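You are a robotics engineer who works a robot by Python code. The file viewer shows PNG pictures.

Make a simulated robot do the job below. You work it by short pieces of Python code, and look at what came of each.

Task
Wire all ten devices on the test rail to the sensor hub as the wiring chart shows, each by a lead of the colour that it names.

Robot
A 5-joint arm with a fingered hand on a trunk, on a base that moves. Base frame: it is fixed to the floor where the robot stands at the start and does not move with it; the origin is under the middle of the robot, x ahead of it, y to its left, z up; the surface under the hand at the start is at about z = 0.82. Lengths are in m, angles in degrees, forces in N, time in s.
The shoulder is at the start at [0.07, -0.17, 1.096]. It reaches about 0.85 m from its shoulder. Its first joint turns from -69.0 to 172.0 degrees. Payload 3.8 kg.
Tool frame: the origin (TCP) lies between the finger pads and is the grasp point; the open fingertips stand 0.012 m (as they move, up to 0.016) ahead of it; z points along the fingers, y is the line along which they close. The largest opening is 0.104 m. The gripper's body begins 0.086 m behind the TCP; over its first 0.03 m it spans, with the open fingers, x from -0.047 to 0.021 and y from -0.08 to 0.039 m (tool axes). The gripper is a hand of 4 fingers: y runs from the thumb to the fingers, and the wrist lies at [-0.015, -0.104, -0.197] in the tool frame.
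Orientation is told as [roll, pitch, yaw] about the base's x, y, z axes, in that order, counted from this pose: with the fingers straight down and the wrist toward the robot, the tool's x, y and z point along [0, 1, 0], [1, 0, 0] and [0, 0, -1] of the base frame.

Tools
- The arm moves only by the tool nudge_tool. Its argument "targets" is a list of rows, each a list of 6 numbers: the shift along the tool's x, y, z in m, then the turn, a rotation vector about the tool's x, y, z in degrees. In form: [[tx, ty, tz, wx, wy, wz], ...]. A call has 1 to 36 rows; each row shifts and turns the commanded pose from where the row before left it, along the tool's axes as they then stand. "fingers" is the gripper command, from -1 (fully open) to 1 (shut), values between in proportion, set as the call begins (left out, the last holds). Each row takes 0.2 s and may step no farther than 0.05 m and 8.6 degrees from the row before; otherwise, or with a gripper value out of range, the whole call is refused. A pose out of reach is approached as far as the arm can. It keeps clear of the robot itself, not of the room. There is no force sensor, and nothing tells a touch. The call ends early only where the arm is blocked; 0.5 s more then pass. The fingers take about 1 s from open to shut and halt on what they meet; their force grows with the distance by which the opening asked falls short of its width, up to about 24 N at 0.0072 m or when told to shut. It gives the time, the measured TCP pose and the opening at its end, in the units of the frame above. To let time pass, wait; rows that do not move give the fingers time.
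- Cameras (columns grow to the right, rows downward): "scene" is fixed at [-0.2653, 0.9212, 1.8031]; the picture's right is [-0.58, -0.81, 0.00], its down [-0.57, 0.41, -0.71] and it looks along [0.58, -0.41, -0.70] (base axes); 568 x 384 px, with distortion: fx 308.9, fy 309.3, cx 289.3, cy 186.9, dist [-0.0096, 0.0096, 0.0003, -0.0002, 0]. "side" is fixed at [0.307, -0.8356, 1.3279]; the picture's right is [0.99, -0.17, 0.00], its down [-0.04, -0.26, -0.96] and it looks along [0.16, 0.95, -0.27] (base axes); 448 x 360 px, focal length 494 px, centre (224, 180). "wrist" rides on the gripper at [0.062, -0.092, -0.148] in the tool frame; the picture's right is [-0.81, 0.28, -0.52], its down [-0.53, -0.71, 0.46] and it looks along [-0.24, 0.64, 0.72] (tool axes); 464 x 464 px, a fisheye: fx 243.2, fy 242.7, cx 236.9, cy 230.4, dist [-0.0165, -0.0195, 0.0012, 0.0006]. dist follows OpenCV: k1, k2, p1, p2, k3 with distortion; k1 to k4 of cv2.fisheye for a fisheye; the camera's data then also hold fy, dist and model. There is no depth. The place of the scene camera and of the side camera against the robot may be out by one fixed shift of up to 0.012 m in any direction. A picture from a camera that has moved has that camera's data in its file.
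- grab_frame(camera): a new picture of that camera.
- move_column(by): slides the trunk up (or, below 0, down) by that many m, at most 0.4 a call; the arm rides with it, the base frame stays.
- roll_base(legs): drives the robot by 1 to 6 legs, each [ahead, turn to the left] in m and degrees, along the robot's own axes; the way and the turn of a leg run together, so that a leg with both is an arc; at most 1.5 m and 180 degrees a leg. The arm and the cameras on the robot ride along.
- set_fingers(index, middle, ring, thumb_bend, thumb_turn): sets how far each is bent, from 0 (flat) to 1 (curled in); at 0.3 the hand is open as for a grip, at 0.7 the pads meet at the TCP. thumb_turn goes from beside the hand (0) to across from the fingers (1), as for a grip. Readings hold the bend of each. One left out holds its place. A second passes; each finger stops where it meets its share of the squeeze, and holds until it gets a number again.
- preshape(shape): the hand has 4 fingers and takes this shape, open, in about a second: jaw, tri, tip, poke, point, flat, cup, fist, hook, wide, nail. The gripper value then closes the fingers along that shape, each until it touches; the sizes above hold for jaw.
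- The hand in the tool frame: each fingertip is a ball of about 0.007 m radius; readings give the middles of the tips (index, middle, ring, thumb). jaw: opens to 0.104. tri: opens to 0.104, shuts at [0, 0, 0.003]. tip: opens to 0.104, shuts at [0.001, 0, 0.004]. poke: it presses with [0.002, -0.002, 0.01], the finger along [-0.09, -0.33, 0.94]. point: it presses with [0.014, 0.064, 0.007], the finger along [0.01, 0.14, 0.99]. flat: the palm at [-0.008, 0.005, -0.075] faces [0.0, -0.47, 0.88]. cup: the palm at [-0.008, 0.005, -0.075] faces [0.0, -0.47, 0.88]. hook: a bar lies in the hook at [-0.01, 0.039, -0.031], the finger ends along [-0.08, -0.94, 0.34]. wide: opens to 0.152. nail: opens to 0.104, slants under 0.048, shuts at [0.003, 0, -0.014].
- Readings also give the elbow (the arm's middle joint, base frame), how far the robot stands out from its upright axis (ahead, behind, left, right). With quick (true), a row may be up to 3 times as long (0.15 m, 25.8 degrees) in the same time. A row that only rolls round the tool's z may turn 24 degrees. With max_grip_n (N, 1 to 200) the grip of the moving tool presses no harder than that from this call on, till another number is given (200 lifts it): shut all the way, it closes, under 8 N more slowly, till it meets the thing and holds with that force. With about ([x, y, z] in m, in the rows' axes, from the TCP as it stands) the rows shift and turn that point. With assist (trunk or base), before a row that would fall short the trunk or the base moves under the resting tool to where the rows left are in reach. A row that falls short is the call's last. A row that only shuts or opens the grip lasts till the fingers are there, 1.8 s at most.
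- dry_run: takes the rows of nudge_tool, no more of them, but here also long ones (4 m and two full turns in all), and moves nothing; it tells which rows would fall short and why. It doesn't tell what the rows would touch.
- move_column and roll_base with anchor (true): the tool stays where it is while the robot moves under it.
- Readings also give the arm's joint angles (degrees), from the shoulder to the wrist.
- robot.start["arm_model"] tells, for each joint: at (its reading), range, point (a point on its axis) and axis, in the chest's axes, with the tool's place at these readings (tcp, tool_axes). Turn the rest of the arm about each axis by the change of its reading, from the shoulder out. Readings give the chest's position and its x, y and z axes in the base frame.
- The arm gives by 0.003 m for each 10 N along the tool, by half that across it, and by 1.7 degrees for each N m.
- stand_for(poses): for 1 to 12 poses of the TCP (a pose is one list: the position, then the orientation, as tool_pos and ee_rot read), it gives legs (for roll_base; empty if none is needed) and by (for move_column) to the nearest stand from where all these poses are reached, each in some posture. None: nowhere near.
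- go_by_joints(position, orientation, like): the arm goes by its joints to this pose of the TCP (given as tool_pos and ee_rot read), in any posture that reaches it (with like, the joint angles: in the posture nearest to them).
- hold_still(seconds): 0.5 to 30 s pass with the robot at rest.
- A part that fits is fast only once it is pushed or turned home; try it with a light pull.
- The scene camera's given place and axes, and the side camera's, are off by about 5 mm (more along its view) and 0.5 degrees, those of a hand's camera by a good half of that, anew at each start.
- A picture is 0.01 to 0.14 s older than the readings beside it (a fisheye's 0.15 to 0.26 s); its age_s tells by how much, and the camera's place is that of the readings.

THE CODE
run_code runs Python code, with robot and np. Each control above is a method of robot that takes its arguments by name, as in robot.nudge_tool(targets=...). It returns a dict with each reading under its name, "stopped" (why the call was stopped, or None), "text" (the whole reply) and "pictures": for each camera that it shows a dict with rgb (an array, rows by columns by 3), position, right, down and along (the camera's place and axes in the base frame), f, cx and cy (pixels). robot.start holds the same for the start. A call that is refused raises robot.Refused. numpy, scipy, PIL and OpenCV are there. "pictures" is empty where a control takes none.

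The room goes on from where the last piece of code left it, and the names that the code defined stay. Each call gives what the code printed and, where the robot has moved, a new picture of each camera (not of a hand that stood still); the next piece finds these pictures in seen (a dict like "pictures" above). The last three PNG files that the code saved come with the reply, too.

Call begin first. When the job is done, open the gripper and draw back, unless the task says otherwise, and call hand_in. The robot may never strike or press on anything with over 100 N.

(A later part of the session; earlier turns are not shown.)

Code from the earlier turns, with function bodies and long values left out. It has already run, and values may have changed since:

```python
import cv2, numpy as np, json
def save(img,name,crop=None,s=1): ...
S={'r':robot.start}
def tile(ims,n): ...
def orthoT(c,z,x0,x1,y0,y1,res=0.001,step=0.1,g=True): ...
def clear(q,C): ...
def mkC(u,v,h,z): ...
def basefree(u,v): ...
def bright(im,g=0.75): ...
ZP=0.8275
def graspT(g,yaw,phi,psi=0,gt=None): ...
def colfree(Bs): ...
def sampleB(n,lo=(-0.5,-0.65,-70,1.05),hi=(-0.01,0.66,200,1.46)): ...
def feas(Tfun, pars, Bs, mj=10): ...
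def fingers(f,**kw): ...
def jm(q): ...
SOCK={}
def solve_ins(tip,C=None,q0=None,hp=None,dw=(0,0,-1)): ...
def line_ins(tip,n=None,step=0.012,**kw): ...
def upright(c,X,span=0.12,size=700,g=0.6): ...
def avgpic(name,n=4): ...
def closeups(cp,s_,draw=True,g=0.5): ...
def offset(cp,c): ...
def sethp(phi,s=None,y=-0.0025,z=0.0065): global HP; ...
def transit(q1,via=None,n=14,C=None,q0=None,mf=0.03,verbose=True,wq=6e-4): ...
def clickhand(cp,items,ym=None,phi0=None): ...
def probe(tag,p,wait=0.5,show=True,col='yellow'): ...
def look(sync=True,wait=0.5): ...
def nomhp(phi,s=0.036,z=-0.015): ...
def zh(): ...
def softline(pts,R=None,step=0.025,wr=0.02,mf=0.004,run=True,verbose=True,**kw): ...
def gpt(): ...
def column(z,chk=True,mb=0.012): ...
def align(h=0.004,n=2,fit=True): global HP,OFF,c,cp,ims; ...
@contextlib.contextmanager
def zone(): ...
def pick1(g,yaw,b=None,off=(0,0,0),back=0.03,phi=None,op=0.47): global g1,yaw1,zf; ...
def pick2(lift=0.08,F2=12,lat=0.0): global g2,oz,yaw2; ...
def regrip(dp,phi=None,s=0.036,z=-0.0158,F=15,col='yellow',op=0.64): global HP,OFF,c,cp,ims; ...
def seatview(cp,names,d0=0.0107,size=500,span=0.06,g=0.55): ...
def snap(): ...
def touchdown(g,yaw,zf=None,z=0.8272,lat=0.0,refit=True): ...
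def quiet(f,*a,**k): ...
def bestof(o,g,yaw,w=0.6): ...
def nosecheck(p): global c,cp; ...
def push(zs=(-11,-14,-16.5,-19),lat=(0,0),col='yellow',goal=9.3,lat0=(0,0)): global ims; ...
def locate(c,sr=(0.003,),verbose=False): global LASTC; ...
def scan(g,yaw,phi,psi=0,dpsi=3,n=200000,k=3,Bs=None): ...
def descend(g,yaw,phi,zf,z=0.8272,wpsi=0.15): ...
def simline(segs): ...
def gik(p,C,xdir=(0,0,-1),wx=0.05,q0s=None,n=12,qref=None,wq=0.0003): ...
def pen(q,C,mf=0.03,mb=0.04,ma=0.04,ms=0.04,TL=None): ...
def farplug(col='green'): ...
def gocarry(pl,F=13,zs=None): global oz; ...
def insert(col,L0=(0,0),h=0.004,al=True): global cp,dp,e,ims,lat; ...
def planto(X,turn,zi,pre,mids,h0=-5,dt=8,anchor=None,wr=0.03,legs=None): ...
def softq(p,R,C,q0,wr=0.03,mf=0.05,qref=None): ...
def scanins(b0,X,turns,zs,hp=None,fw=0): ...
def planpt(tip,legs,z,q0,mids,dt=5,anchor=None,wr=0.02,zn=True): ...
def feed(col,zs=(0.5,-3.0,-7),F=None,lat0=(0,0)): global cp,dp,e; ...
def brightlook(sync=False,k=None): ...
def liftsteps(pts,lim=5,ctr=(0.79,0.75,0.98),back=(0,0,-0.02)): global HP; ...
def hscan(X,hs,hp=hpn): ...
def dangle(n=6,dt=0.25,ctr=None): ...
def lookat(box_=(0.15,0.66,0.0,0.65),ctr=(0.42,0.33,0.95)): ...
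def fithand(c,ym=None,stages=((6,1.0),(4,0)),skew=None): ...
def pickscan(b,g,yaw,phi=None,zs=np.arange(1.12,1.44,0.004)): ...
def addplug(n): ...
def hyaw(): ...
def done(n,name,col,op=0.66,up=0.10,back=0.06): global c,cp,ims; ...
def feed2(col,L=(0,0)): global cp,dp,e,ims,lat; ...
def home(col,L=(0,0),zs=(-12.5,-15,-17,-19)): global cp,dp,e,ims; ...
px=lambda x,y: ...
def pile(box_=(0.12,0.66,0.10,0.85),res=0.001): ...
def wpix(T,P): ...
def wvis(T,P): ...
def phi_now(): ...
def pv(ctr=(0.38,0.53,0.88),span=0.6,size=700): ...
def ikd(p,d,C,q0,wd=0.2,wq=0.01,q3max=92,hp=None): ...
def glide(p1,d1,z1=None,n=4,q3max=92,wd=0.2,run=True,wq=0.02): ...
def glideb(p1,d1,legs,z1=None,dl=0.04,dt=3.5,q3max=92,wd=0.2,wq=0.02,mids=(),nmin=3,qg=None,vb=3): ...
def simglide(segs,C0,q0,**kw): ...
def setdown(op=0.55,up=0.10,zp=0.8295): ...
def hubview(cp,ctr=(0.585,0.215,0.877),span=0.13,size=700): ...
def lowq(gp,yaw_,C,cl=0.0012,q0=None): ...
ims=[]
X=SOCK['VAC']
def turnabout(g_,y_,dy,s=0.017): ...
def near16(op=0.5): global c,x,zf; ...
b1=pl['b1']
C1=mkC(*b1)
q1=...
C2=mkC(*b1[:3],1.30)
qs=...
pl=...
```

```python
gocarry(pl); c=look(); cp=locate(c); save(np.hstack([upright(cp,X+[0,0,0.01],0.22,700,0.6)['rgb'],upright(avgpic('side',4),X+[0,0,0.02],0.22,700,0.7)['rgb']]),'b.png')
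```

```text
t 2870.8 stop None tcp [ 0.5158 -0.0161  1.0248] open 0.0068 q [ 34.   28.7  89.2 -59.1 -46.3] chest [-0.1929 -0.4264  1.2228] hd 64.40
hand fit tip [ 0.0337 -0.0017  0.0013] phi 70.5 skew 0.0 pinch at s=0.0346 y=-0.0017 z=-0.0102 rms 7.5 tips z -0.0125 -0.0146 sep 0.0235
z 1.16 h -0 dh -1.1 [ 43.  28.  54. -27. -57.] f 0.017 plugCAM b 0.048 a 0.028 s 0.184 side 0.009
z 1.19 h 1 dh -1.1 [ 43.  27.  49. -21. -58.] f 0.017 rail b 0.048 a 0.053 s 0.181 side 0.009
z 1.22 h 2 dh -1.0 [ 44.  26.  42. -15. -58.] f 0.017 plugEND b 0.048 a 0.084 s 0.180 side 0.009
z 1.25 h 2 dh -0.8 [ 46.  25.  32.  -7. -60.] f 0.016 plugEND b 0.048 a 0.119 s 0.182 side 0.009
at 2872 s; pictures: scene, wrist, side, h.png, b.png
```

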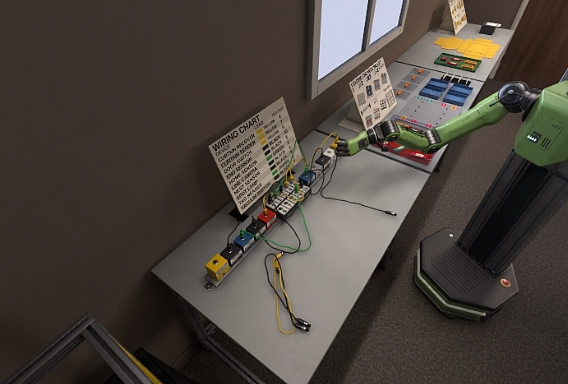

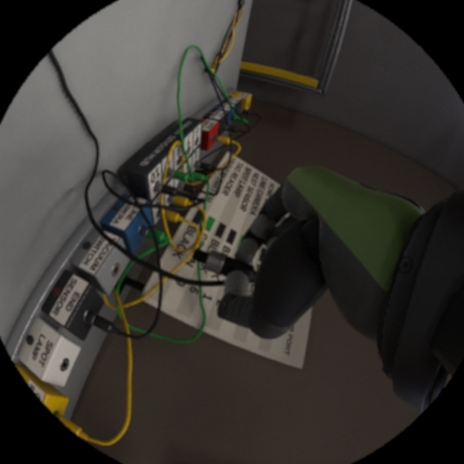

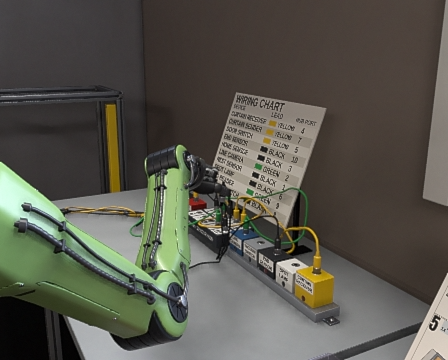

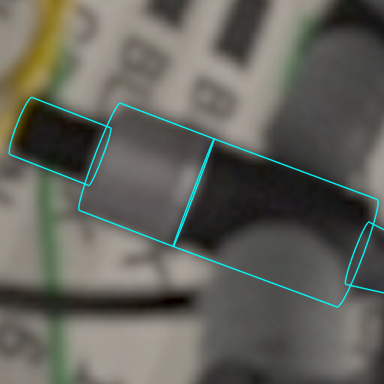

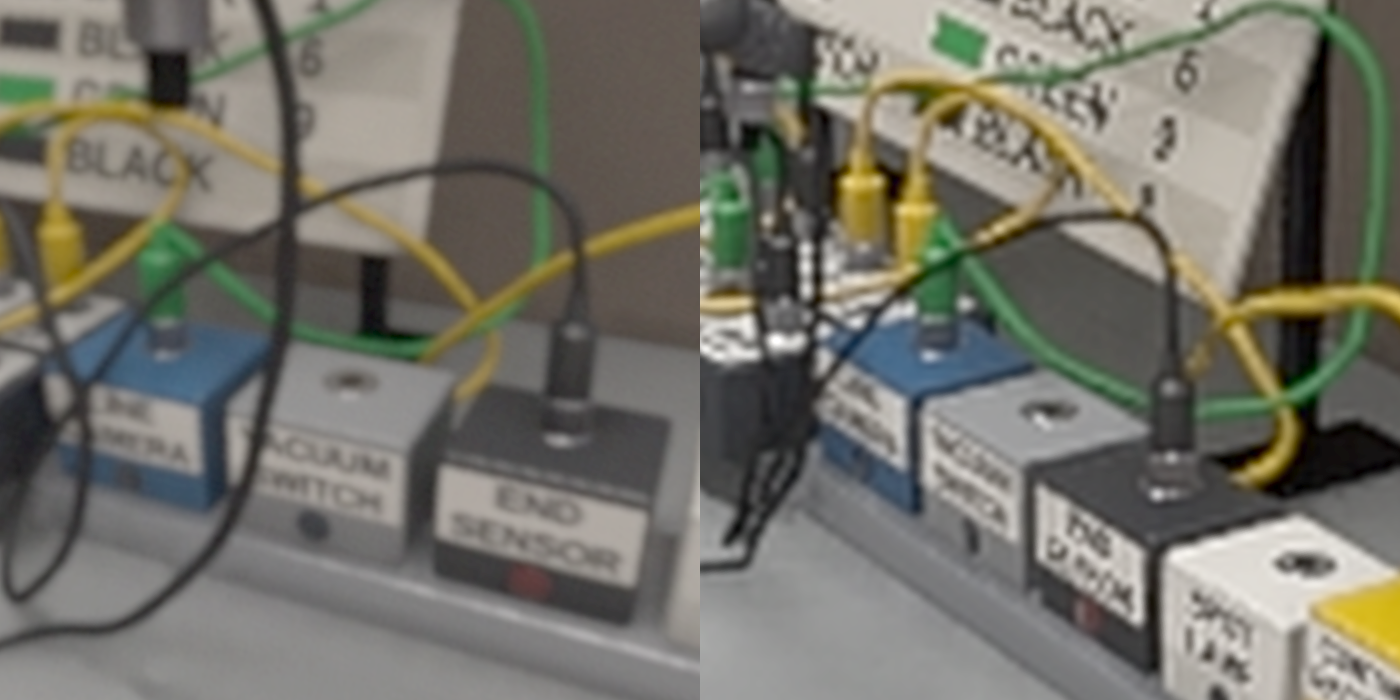

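```python
column(1.275,False); line_ins(X+[-0.05,0,0.125]); line_ins(X+[0.002,0,0.10]); column(1.24,False); im0=upright(avgpic('side',3),X+[0,0,0.04],0.2,600,0.7)['rgb']; column(1.208,False)
c=look(); cp=locate(c); s_=avgpic('side',6); vs,ims_=closeups(cp,s_); save(tile(ims_,2),'a.png'); save(np.hstack([im0,upright(s_,X+[0,0,0.04],0.2,600,0.7)['rgb']]),'b.png'); print(S['r']['opening'],S['r']['fingertips'],S['q'].round(0))
```

```text
0.0068 [[0.0045, 0.01, -0.0125], [-0.0084, -0.002, -0.0575], [-0.0245, -0.0038, -0.0664], [0.0033, -0.0135, -0.0146]] [ 44.  28.  52. -26. -58.]
at 2880 s; pictures: scene, wrist, side, a.png, b.png
```

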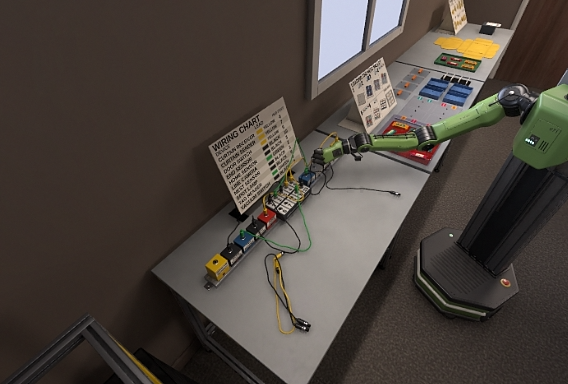

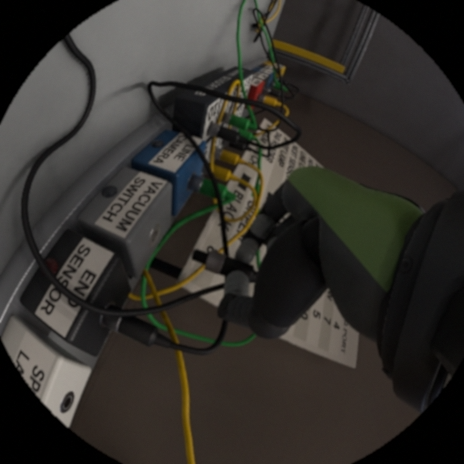

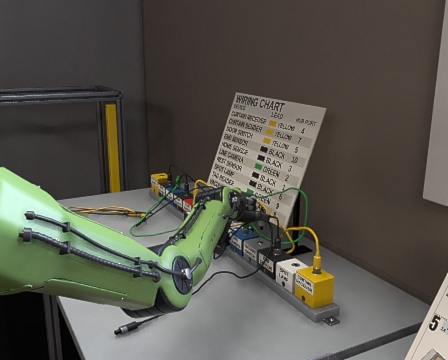

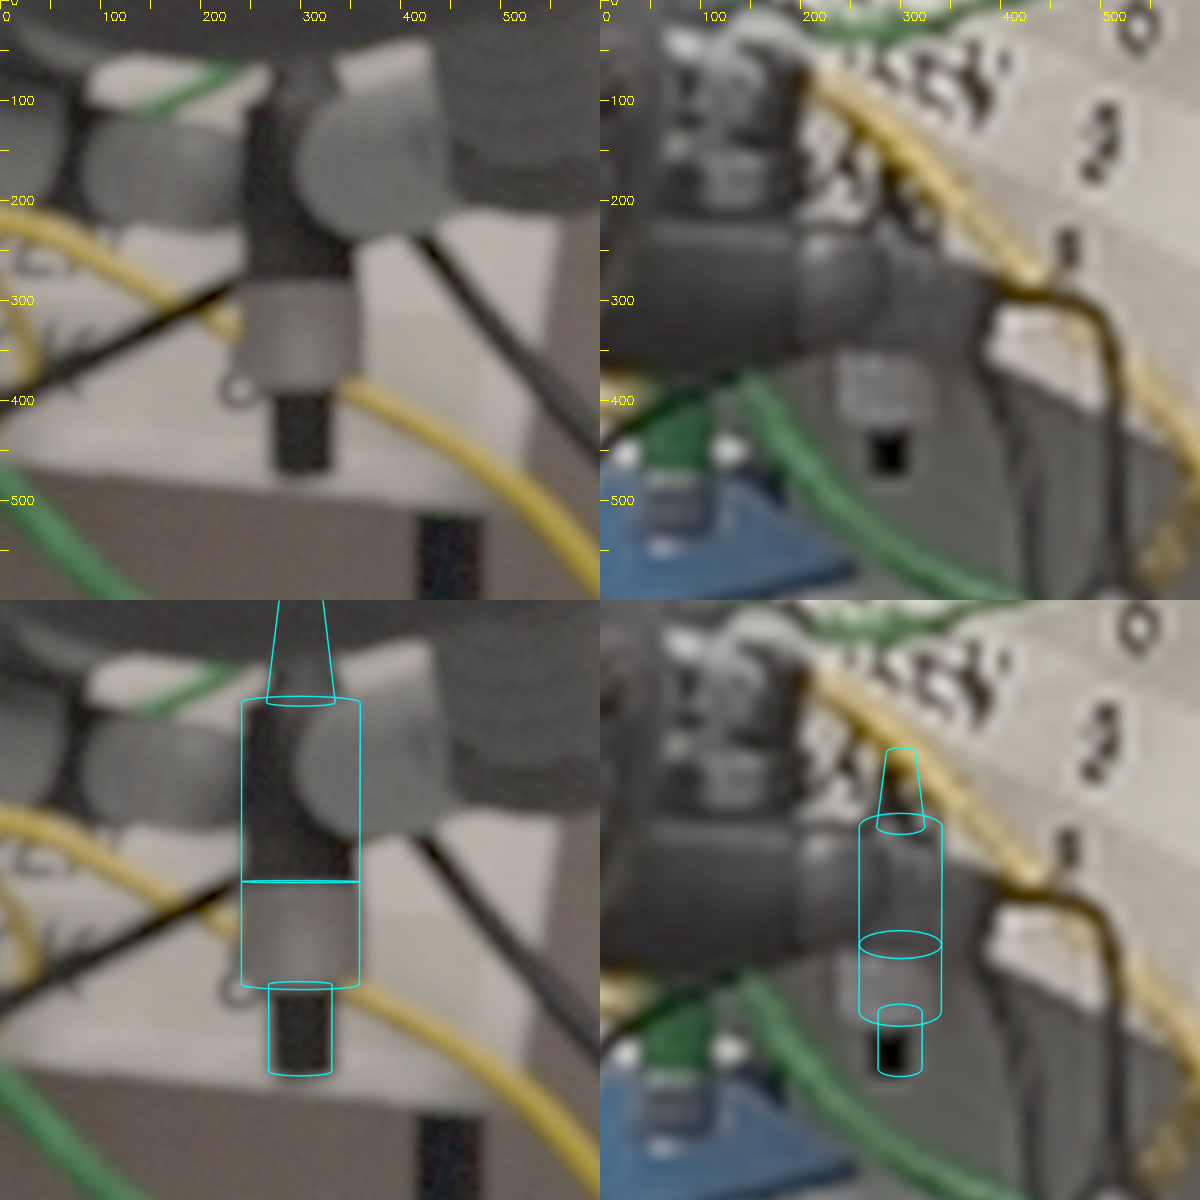

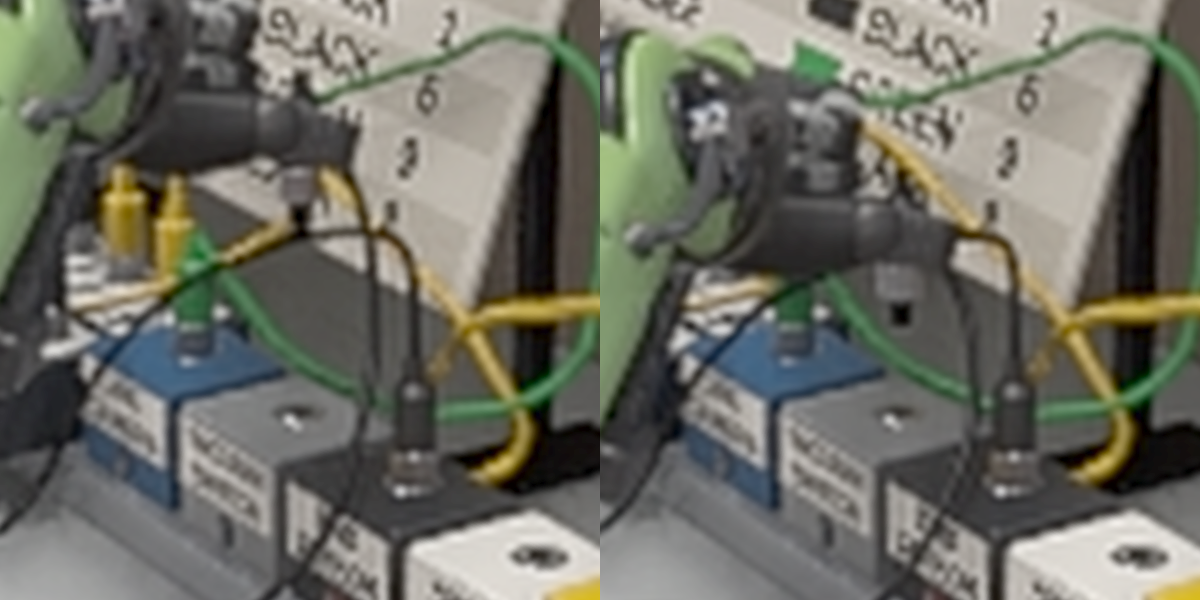

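```python
HP=clickhand(cp,[(vs[0],np.array([303,472]),(298,190),0.0003),(vs[1],np.array([288,471]),(293,240),0.0005)],phi0=71); OFF=offset(cp,c)
line_ins(X+[0,0,0.032]-OFF); column(S['C'][2,3]-0.018,False); c=look(); cp=locate(c); e=align(0.004,3,fit=False); im=nosecheck((0,0,1.5)); save(np.vstack([cv2.resize(np.hstack(ims),(900,300)),im]),'a.png'); print(hyaw(),S['r']['opening'],S['q'].round(0),clear(S['q'],S['C']))
```

```text
tip [ 0.0344 -0.0042 -0.0022] phi 73.2 skew -2.8 pinch at s=0.0349 y=-0.0025 z=-0.0123 res [-0.5 -0.1 -0.2  0.5  0.3  0.1 -1.  -1.1  0.1  0.6]
tip err [-0.4 -0.3  4.5] d [ 0.     0.003 -1.   ] OFF [-0.  -0.1 -1.5]
hand [-0.3  0.1  1. ]
wrist right [ 0.55 -0.84]; side right [ 0.84 -0.54]; 2.626275133403411 0.0071 [ 42.  28.  49. -18. -57.] {'f': (np.float64(0.017478660762575152), 'plugCAM'), 'b': (np.float64(0.05490421463697033), 'rail'), 'a': (np.float64(0.04918875101135704), 'tray'), 's': np.float64(0.18191786618449185)}
at 2885 s; pictures: scene, wrist, side, a.png
```

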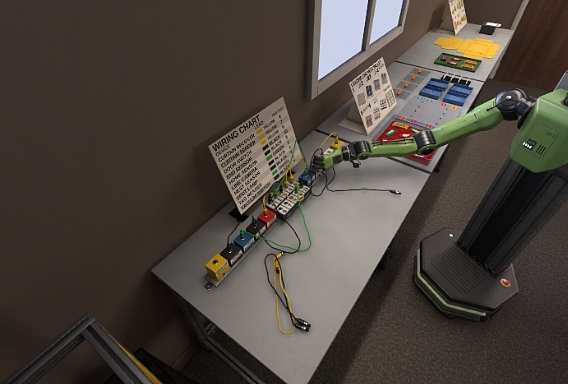

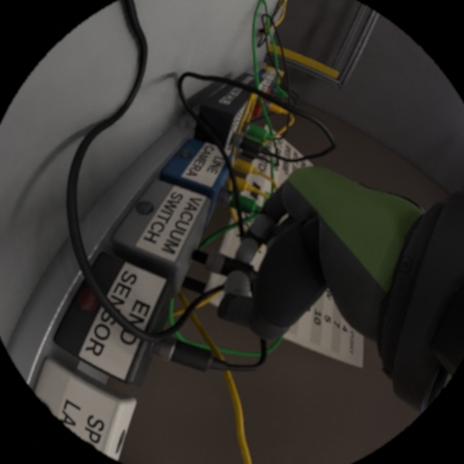

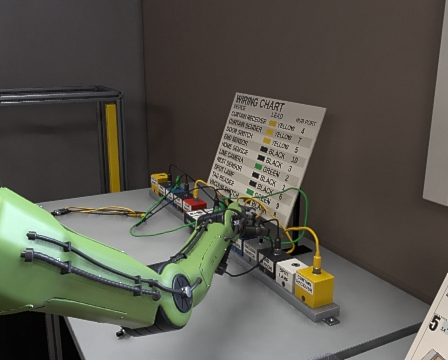

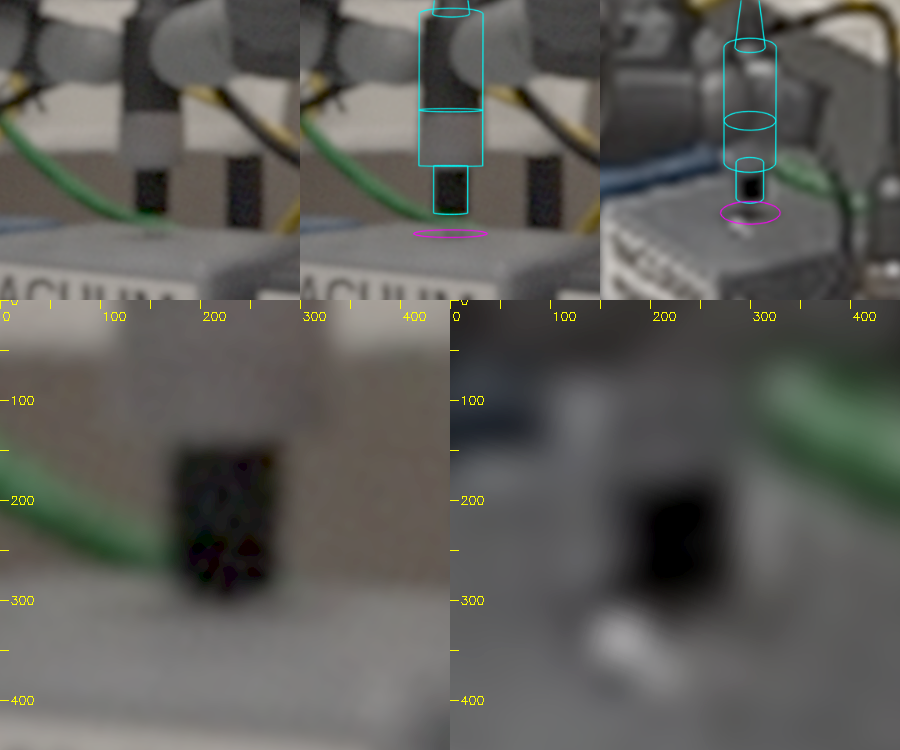

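```python
L=(-0.6,-0.5); feed2('black',L)
```

```text
in (np.float64(-0.6), np.float64(-0.5), 0.5) hand [-1.  -0.8  0.8] depth -0.3 open 0.007 [0.0045, 0.01, -0.0125] [0.0033, -0.0135, -0.0146]
in (np.float64(-0.6), np.float64(-0.5), -3) hand [-1.  -0.5 -1.4] depth 1.5 open 0.007 [0.0045, 0.01, -0.0125] [0.0033, -0.0135, -0.0146]
in (-0.4, -1.0, -6.5) hand [-1.9 -0.4 -4. ] depth 3.4 open 0.0071 [0.003, 0.0098, -0.0131] [0.0018, -0.0127, -0.0145]
in (0.3, -1.5, -9.5) hand [-1.  -0.7 -5.6] depth 4.5 open 0.0071 [0.003, 0.0098, -0.0131] [0.0018, -0.0127, -0.0145]
at 2889 s; pictures: scene, wrist, side, a.png
```

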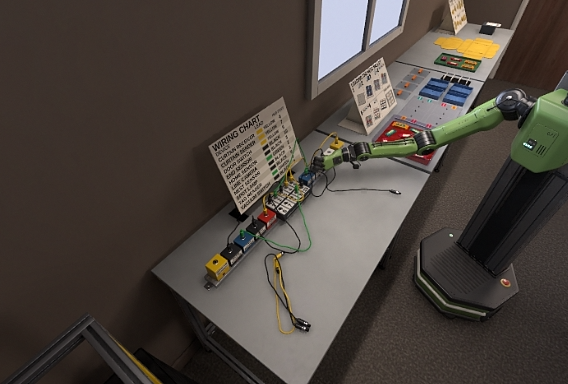

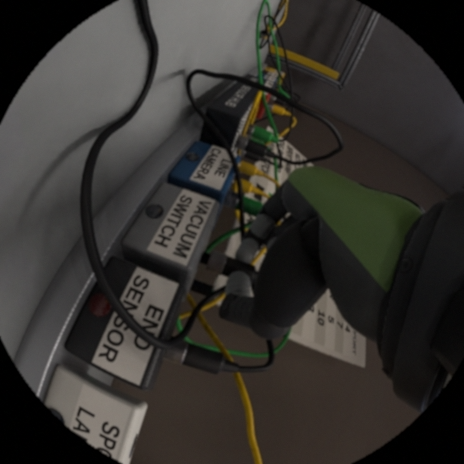

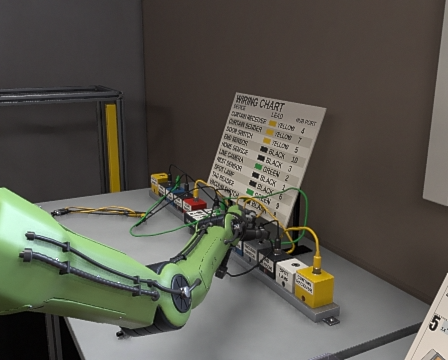

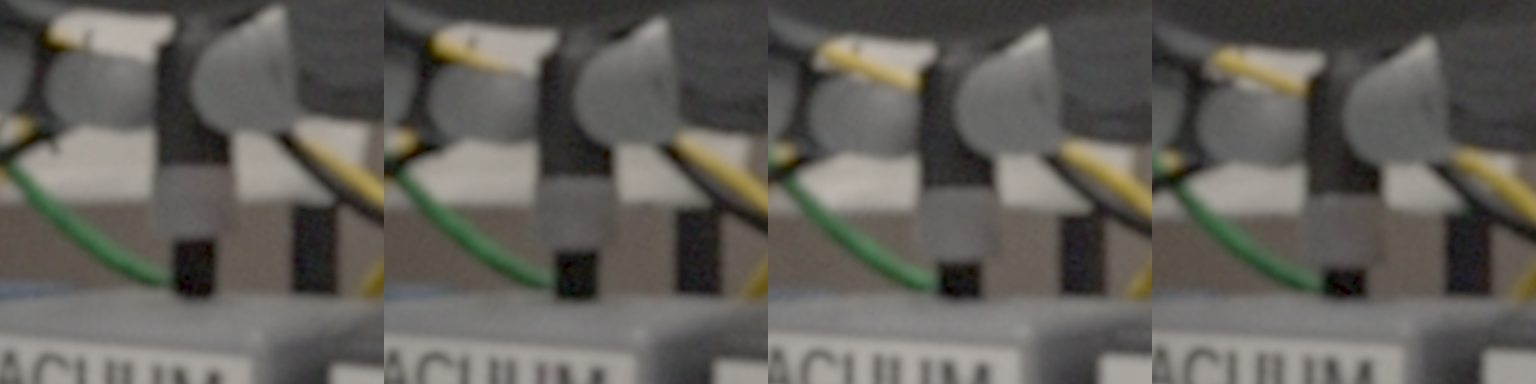

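```python
home('black',L)
```

```text
push (0.5, -1.8, -12.5) hand [-1.1 -0.3 -6.7] depth 5.4 open 0.0067 [0.003, 0.0098, -0.0131] [0.0011, -0.0129, -0.0155]
push (0.8, -1.9, -15) hand [-0.8 -0.4 -7.7] depth 5.9 open 0.0067 [0.003, 0.0098, -0.0131] [0.0011, -0.0129, -0.0155]
push (1.0, -2.0, -17) hand [-0.1 -0.1 -8.9] depth 6.4 open 0.0067 [0.003, 0.0098, -0.0131] [0.0011, -0.0129, -0.0155]
push (0.7, -2.2, -19) hand [ -0.3  -0.5 -12.3] depth 9.2 open 0.0067 [0.003, 0.0098, -0.0131] [0.0003, -0.0125, -0.0147]
at 2893 s; pictures: scene, wrist, side, a.png
```

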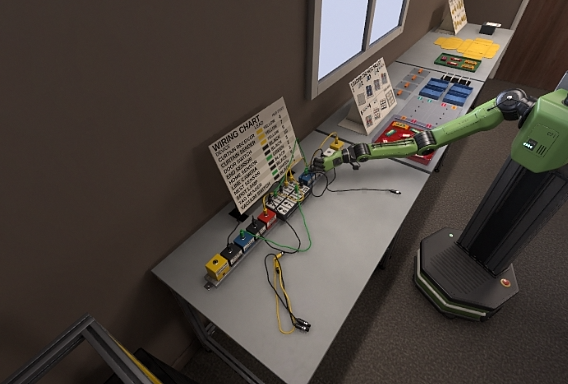

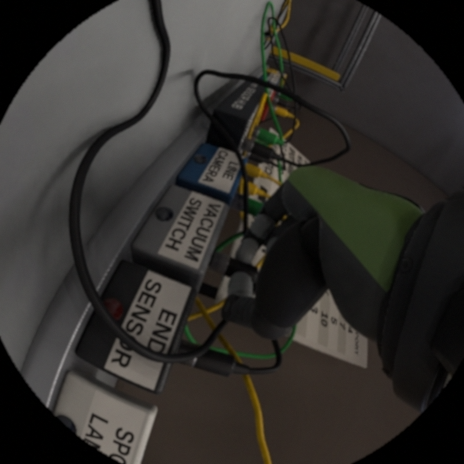

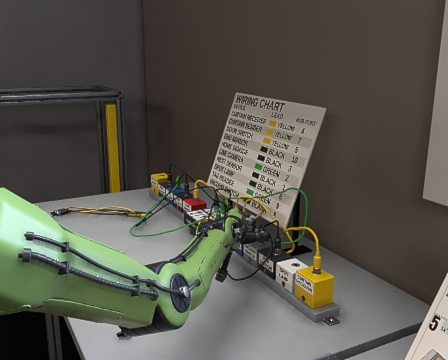

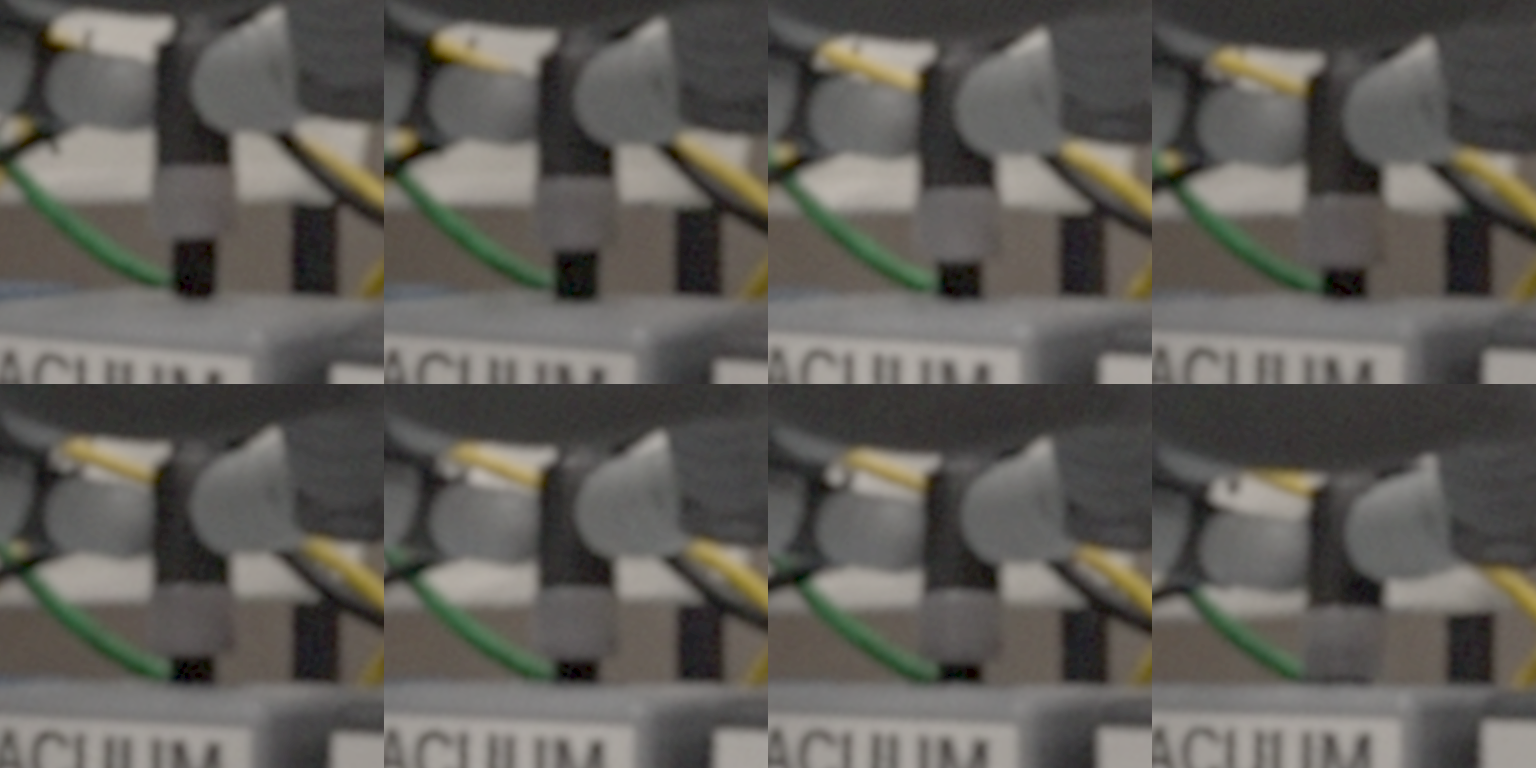

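```python
ims=[]
for z_ in (-20.5,-22):
    e,dp,cp=probe('push',(0.7,-2.2,z_),col='black')
    if dp>10.0: break
save(np.hstack(ims),'a.png')
```

```text
push (0.7, -2.2, -20.5) hand [ -0.1  -0.2 -13.9] depth 10.7 open 0.007 [0.003, 0.0098, -0.0131] [0.0003, -0.0125, -0.0147]
at 2894 s; pictures: scene, wrist, side, a.png
```

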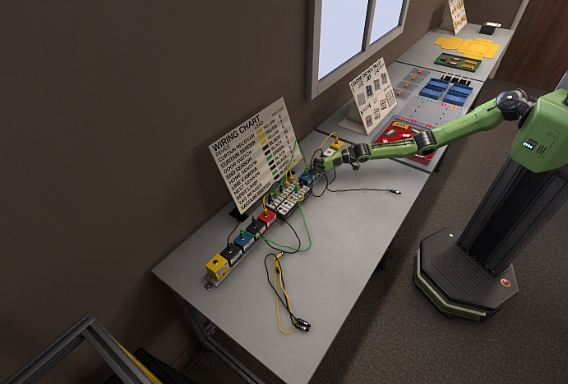

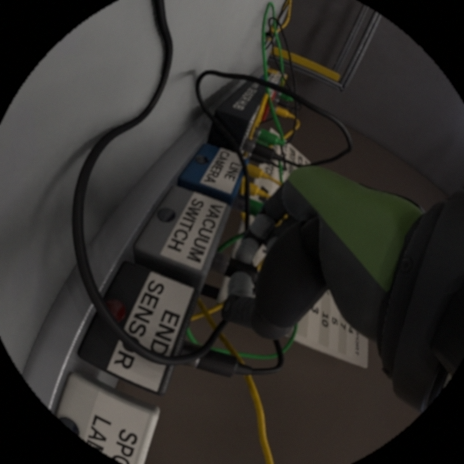

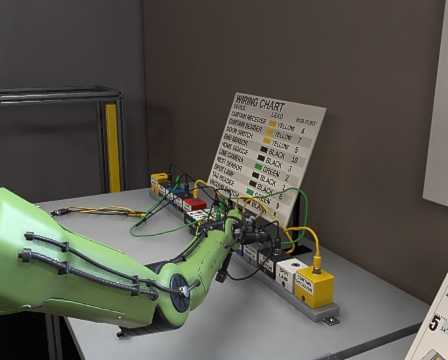

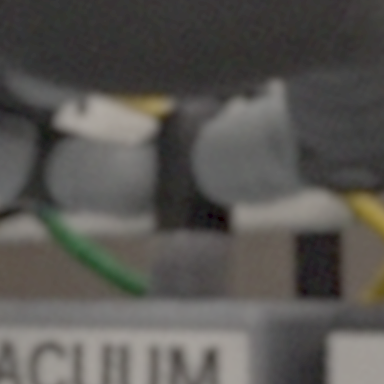

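```python
z=zh(); R_=S['Tc'][:3,:3].copy(); p=gpt()+[0,0,0.007]
qs=softline([p-0.03*z+[0,0,0.005],p-0.06*z+[0,0,0.02],p-0.09*z+[0,0,0.05]],R=R_,step=0.01,wr=0.05,mf=0.002,run=False); print([round(float(clear(q,S['C'])['a'][0]),3) for q in qs])
if min(clear(q,S['C'])['a'][0] for q in qs)>0.03:
    done('VAC','black P','black',op=0.62,up=0.14,back=0.06); save(pile((0.12,0.66,-0.3,0.5)),'b.png')
```

```text
softline end [ 43.  24.  74. -63. -57.] [0.511 0.006 0.958] x [-0.55 -0.14 -0.83] z [ 0.84 -0.12 -0.53] clear 0.045 self 0.173 f 0.083
[0.05, 0.049, 0.049, 0.049, 0.049, 0.049, 0.049, 0.049, 0.049, 0.049, 0.049, 0.049, 0.049]
pull (0, 0, np.float64(-10.5)) hand [ -0.2  -0.2 -12.1] depth 10.9 open 0.0069 [0.0041, 0.0101, -0.0128] [0.0021, -0.0124, -0.0149]
open 0.0211 tips [[0.0035, 0.0171, -0.0135], [-0.0083, -0.0036, -0.0467]] [0.0025, -0.019, -0.015]
depth open 10.7
softline end [ 43.  25.  65. -51. -57.] [0.541 0.009 0.928] x [-0.51 -0.11 -0.86] z [ 0.86 -0.09 -0.5 ] clear 0.049 self 0.175 f 0.043
final depth 12.9
at 2903 s; pictures: scene, wrist, side, a.png, b.png
```

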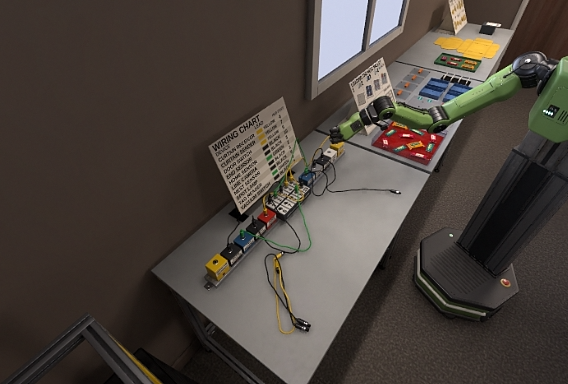

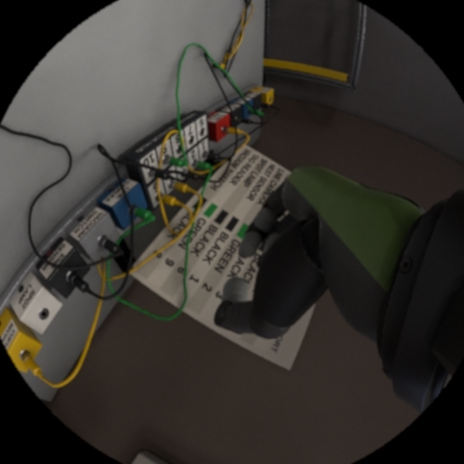

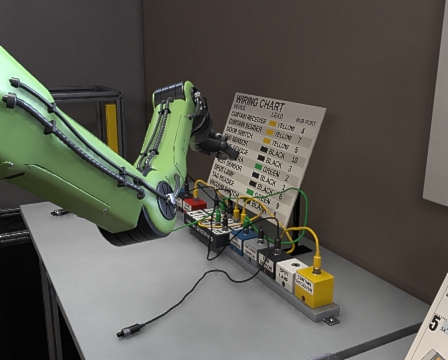

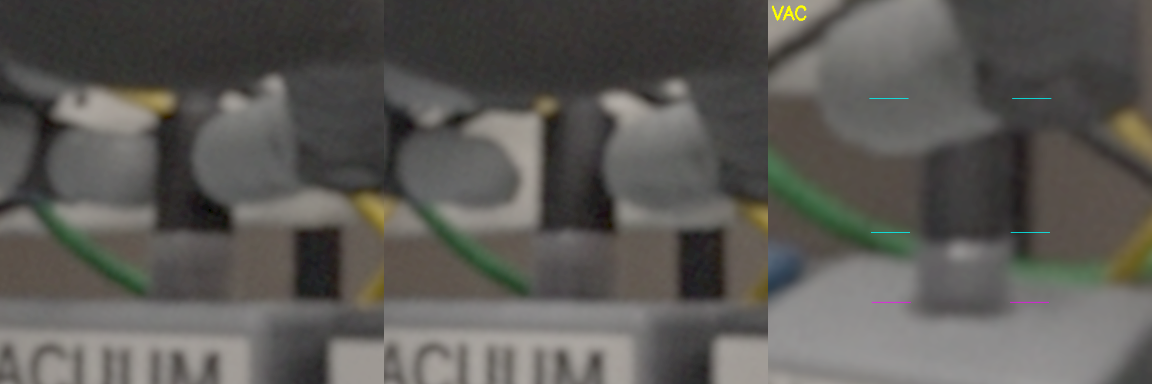

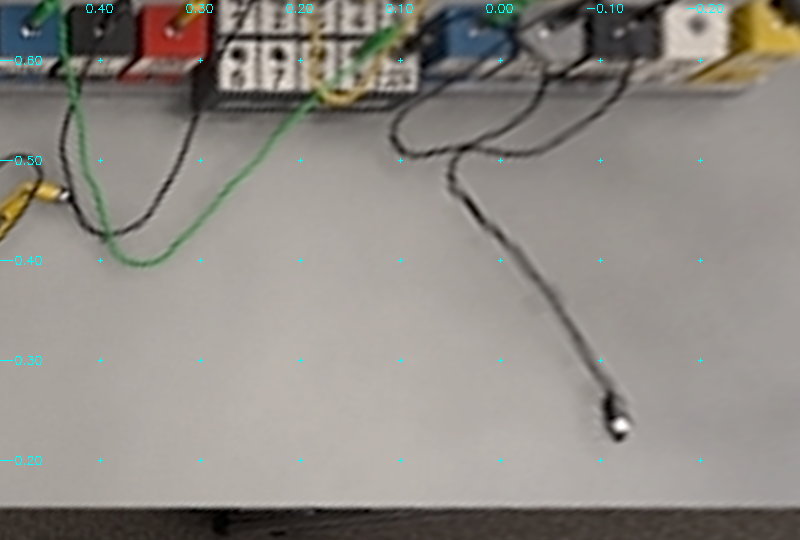

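```python
s2=avgpic('side',6); sc_=avgpic('scene',6)
save(np.hstack([bright(orthoT(s2,0.826,0.17,0.37,-0.2,0.0,0.0004),0.8),bright(orthoT(sc_,0.826,0.17,0.37,-0.2,0.0,0.0004),0.8)]),'a.png')
g=np.array([0.252,-0.111,ZP]); X=SOCK[8]; HP=nomhp(68,0.035,-0.014)
Bs=sampleB(400000,lo=(-0.35,-0.85,80,1.12),hi=(-0.03,-0.3,140,1.42))
for yaw in (192,198):
    ps,q=feas(lambda s:graspT(g,yaw,68,s),np.linspace(-3,2,5),Bs,mj=8); m=~np.isnan(ps); B_,p_,q_=Bs[m],ps[m],q[m]
    sc=-np.minimum(jm(q_),16)+0.7*np.abs(p_)+10*np.abs(B_[:,1]+0.45); k=np.argsort(sc); print('yaw',yaw,m.sum())
    for j in k[:4]:
        c_=clear(q_[j],mkC(*B_[j])); print('  ',B_[j].round(3),'psi %.1f'%p_[j],q_[j].round(0),'jm %.0f a %.3f'%(jm(q_[j][None])[0],c_['a'][0]),'bf %.3f col %.3f'%(basefree(*B_[j][:2]),colfree(B_[j])[0]))
for bb in ((-0.21,-0.25,90),(-0.21,-0.15,90),(-0.21,-0.05,90)):
    print(bb); scanins(np.array(bb),X,(5,0,-5,-10),(1.08,1.13))
```

```text
yaw 192 853
   [ -0.167  -0.492 126.678   1.385] psi 0.3 [-49.  49.  44.  48.  82.] jm 17 a 0.123 bf 0.002 col 0.067
   [ -0.19   -0.492 123.299   1.364] psi -0.2 [-50.  53.  45.  49.  83.] jm 16 a 0.122 bf 0.023 col 0.099
   [ -0.181  -0.444 122.845   1.389] psi -0.7 [-51.  48.  45.  49.  78.] jm 15 a 0.121 bf 0.001 col 0.091
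   [ -0.18   -0.481 123.449   1.377] psi -1.0 [-49.  51.  46.  48.  81.] jm 17 a 0.120 bf 0.010 col 0.088
yaw 198 438
   [ -0.166  -0.519 127.335   1.357] psi -0.3 [-51.  54.  45.  51.  83.] jm 15 a 0.121 bf 0.011 col 0.064
   [ -0.172  -0.592 126.098   1.306] psi -0.2 [-51.  64.  45.  51.  92.] jm 15 a 0.122 bf 0.052 col 0.073
   [ -0.178  -0.674 117.816   1.198] psi -0.2 [-50.  85.  51.  50. 106.] jm 16 a 0.122 bf 0.106 col 0.103
   [ -0.162  -0.579 124.752   1.319] psi -1.1 [-50.  63.  49.  48.  89.] jm 16 a 0.120 bf 0.036 col 0.067
(-0.21, -0.25, 90)
5 1.08 h -20 dh -2.7 [ 16.  69.  62. -54.  -5.] f 0.0003 plug9 b 0.039 a 0.088
5 1.13 h -13 dh -6.1 [  6.  70.  61. -43.   1.] f -0.0032 plug9 b 0.041 a 0.115
0 1.08 h -14 dh -2.7 [ 23.  63.  64. -49. -17.] f -0.0029 plug9 b 0.040 a 0.066
0 1.13 h -8 dh -4.7 [ 16.  63.  62. -39. -13.] f -0.0062 plug9 b 0.042 a 0.103
-5 1.08 h -9 dh -2.2 [ 31.  56.  64. -46. -28.] f -0.0052 plug9 b 0.041 a 0.046
-5 1.13 h -6 dh -3.2 [ 26.  55.  61. -37. -26.] f -0.0076 plug9 b 0.042 a 0.082
-10 1.08 h -7 dh -1.7 [ 38.  48.  62. -44. -38.] f -0.0070 plug9 b 0.042 a 0.035
-10 1.13 h -4 dh -2.3 [ 34.  47.  58. -35. -37.] f -0.0087 plug9 b 0.043 a 0.070
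(-0.21, -0.15, 90)
5 1.08 h -46 dh -1.7 [  8.  74.  65. -79.  10.] f 0.0129 plug9 b 0.036 a 0.106
5 1.13 h -41 dh -4.1 [ -0.  72.  66. -72.  16.] f 0.0108 plug9 b 0.036 a 0.115
0 1.08 h -35 dh -2.5 [  7.  72.  74. -72.   6.] f 0.0078 plug9 b 0.036 a 0.097
0 1.13 h -29 dh -5.7 [ -3.  73.  74. -63.  14.] f 0.0043 plug9 b 0.037 a 0.115
-5 1.08 h -25 dh -3.3 [ 10.  69.  79. -64.  -2.] f 0.0026 plug9 b 0.038 a 0.080
-5 1.13 h -16 dh -7.9 [ -3.  72.  78. -51.   7.] f -0.0018 plug9 b 0.040 a 0.115
-10 1.08 h -18 dh -3.3 [ 17.  62.  80. -57. -14.] f -0.0008 plug9 b 0.039 a 0.051
-10 1.13 h -11 dh -5.8 [  9.  63.  78. -45. -10.] f -0.0046 plug9 b 0.041 a 0.095
(-0.21, -0.05, 90)
0 1.13 h -59 dh -3.5 [  0.  72.  69. -87.  20.] f 0.0121 plug2 b 0.036 a 0.115
-5 1.08 h -51 dh -2.2 [  5.  73.  79. -87.  11.] f 0.0155 plug9 b 0.036 a 0.099
-5 1.13 h -45 dh -4.7 [ -4.  73.  79. -79.  18.] f 0.0130 plug9 b 0.036 a 0.115
-10 1.08 h -39 dh -3.0 [  5.  72.  86. -78.   6.] f 0.0098 plug9 b 0.036 a 0.091
-10 1.13 h -31 dh -6.8 [ -8.  74.  87. -67.  17.] f 0.0054 plug9 b 0.037 a 0.115
at 2903 s; pictures: a.png
```

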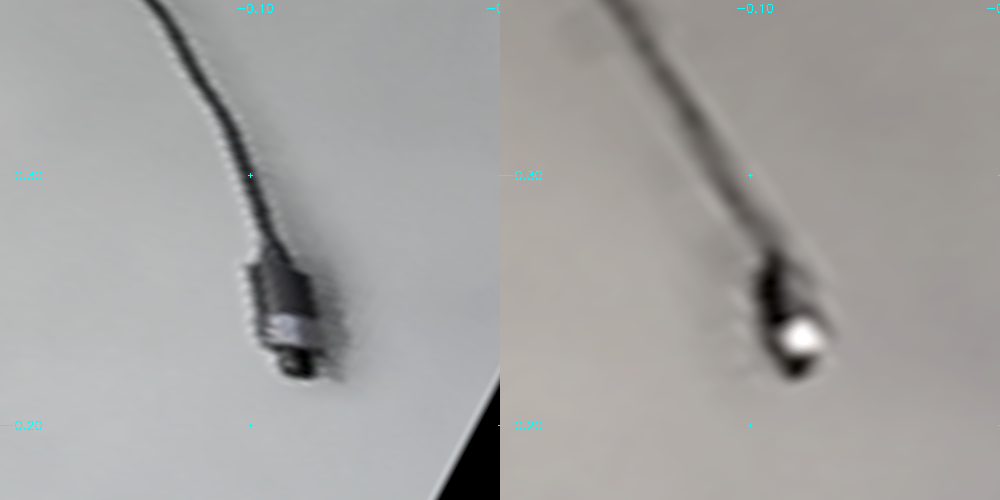

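```python
g=np.array([0.252,-0.1125,ZP]); yaw=191; PHI=68
b=pickscan(np.array([-0.20,-0.505,121.5]),g,yaw); b[5:10]=[-35,70,115,-10,88]
p=gpt(); softline([p+[-0.08,0,0.03]],step=0.03)
pick1(g,yaw,b,op=0.3,back=0.012)
```

```text
[ -0.2  -0.5 121.5] z 1.352 psi -1.1 [-49.  56.  45.  49.  85.] jm 17
softline end [ 38.  20.  93. -78. -56.] [0.431 0.008 1.129] x [-0.56 -0.15 -0.81] z [ 0.82 -0.05 -0.56] clear 0.157 self 0.153 f 0.250
legs [[0.0, 20.812], [-0.079, 0.0], [0.0, 36.297]] clear 0.185 free 0.012 end [ -0.2024  -0.5064 121.5057]
t 2914.9 stop None tcp [-0.1543  0.0316  1.0925] open 0.0201 q [-35.1  70.  114.9  -9.7  87.8] chest [-0.1997 -0.5067  1.4614] hd 121.95
open 0.0362 tips [[0.002, 0.0245, -0.014], [-0.0083, -0.0036, -0.0467]] [0.002, -0.0262, -0.0155]
z 1.352 psi -1.0 [-49.  56.  45.  49.  85.]
plug [  0.2569  -0.113  191.8296] rms 5.9
shift [ 4.9 -0.5  0. ] 0.8 hover q [-44.  53.  37.  56.  81.] pick q [-47.  54.  40.  54.  82.] [-3.9  0.2 -0.2] {'f': -0.0, 'b': 0.047, 'a': 0.115, 's': 0.23}
at 2921 s; pictures: scene, wrist, side, p.png
```

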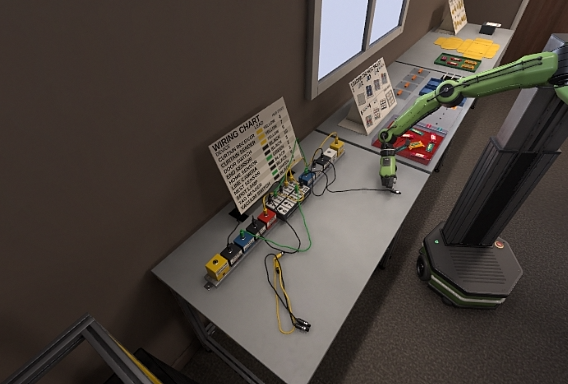

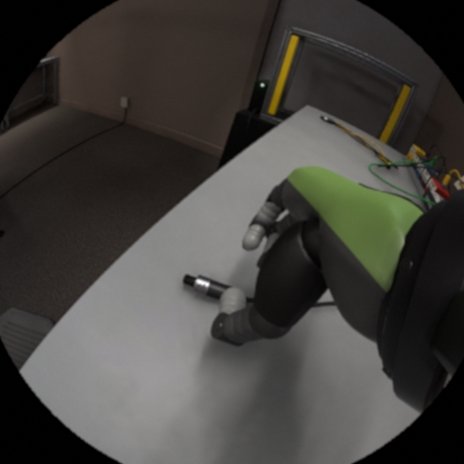

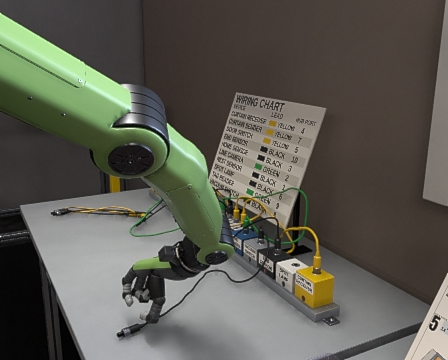

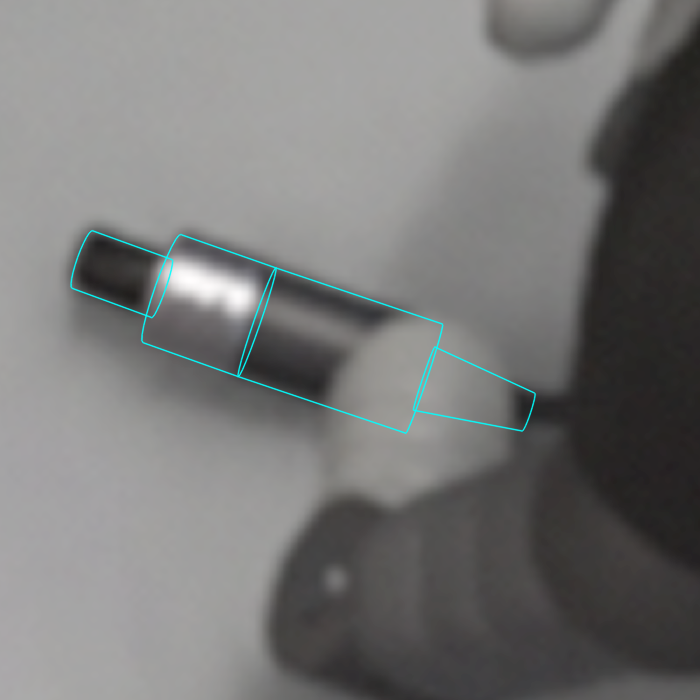

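```python
fingers(0.47); pick2(0.07); sethp(66,0.035,-0.001,-0.014); c=look(); HP,im2=fithand(c); PHI=66
for v_ in (-0.17,-0.14): print(v_); scanins(np.array([-0.215,v_,90]),X,(0,-4),(1.08,1.12))
```

```text
open 0.027 tips [[0.0027, 0.02, -0.0137], [-0.0082, -0.0044, -0.0483]] [0.0015, -0.0207, -0.0149]
z 1.344 psi 0.2 [-51.  57.  45.  50.  86.]
refit [0.  1.1] 2.1 rms 9.8
e [-0.7  0.4 -0.3]
stopped None tips [0.8276 0.8293] lag [0.1 0.1 2.2]
open 0.0172 tips [[0.0028, 0.013, -0.014], [-0.0089, -0.004, -0.0469]] [0.0034, -0.0172, -0.0145]
hand fit tip [ 0.0354 -0.0016 -0.0002] phi 69.3 skew 0.0 pinch at s=0.0368 y=-0.0016 z=-0.0132 rms 9.7 tips z -0.0129 -0.0150 sep 0.0251
opening 0.0092
hand fit tip [ 0.0355 -0.0016 -0.0006] phi 69.2 skew 0.0 pinch at s=0.0369 y=-0.0016 z=-0.0137 rms 9.1 tips z -0.0129 -0.0150 sep 0.0251
0.0092
hand fit tip [ 0.0355 -0.0016 -0.0006] phi 69.3 skew 0.0 pinch at s=0.0369 y=-0.0016 z=-0.0137 rms 9.1 tips z -0.0129 -0.0150 sep 0.0251
-0.17
0 1.08 h -28 dh -3.1 [  7.  72.  73. -65.   3.] f 0.0052 plug9 b 0.036 a 0.097
0 1.12 h -22 dh -6.2 [ -3.  74.  73. -56.  11.] f 0.0022 plug9 b 0.037 a 0.112
-4 1.08 h -21 dh -3.7 [ 11.  69.  76. -58.  -4.] f 0.0017 plug9 b 0.038 a 0.080
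-4 1.12 h -13 dh -7.6 [  0.  71.  76. -47.   4.] f -0.0024 plug9 b 0.040 a 0.112
-0.14
0 1.08 h -36 dh -2.6 [  5.  73.  74. -73.   7.] f 0.0095 plug9 b 0.035 a 0.101
0 1.12 h -31 dh -5.1 [ -3.  74.  74. -66.  14.] f 0.0066 plug9 b 0.036 a 0.112
-4 1.08 h -27 dh -3.4 [  6.  72.  78. -65.   2.] f 0.0051 plug9 b 0.036 a 0.092
-4 1.12 h -20 dh -7.2 [ -5.  74.  78. -55.  11.] f 0.0013 plug9 b 0.038 a 0.112
at 2933 s; pictures: scene, wrist, side, a.png
```

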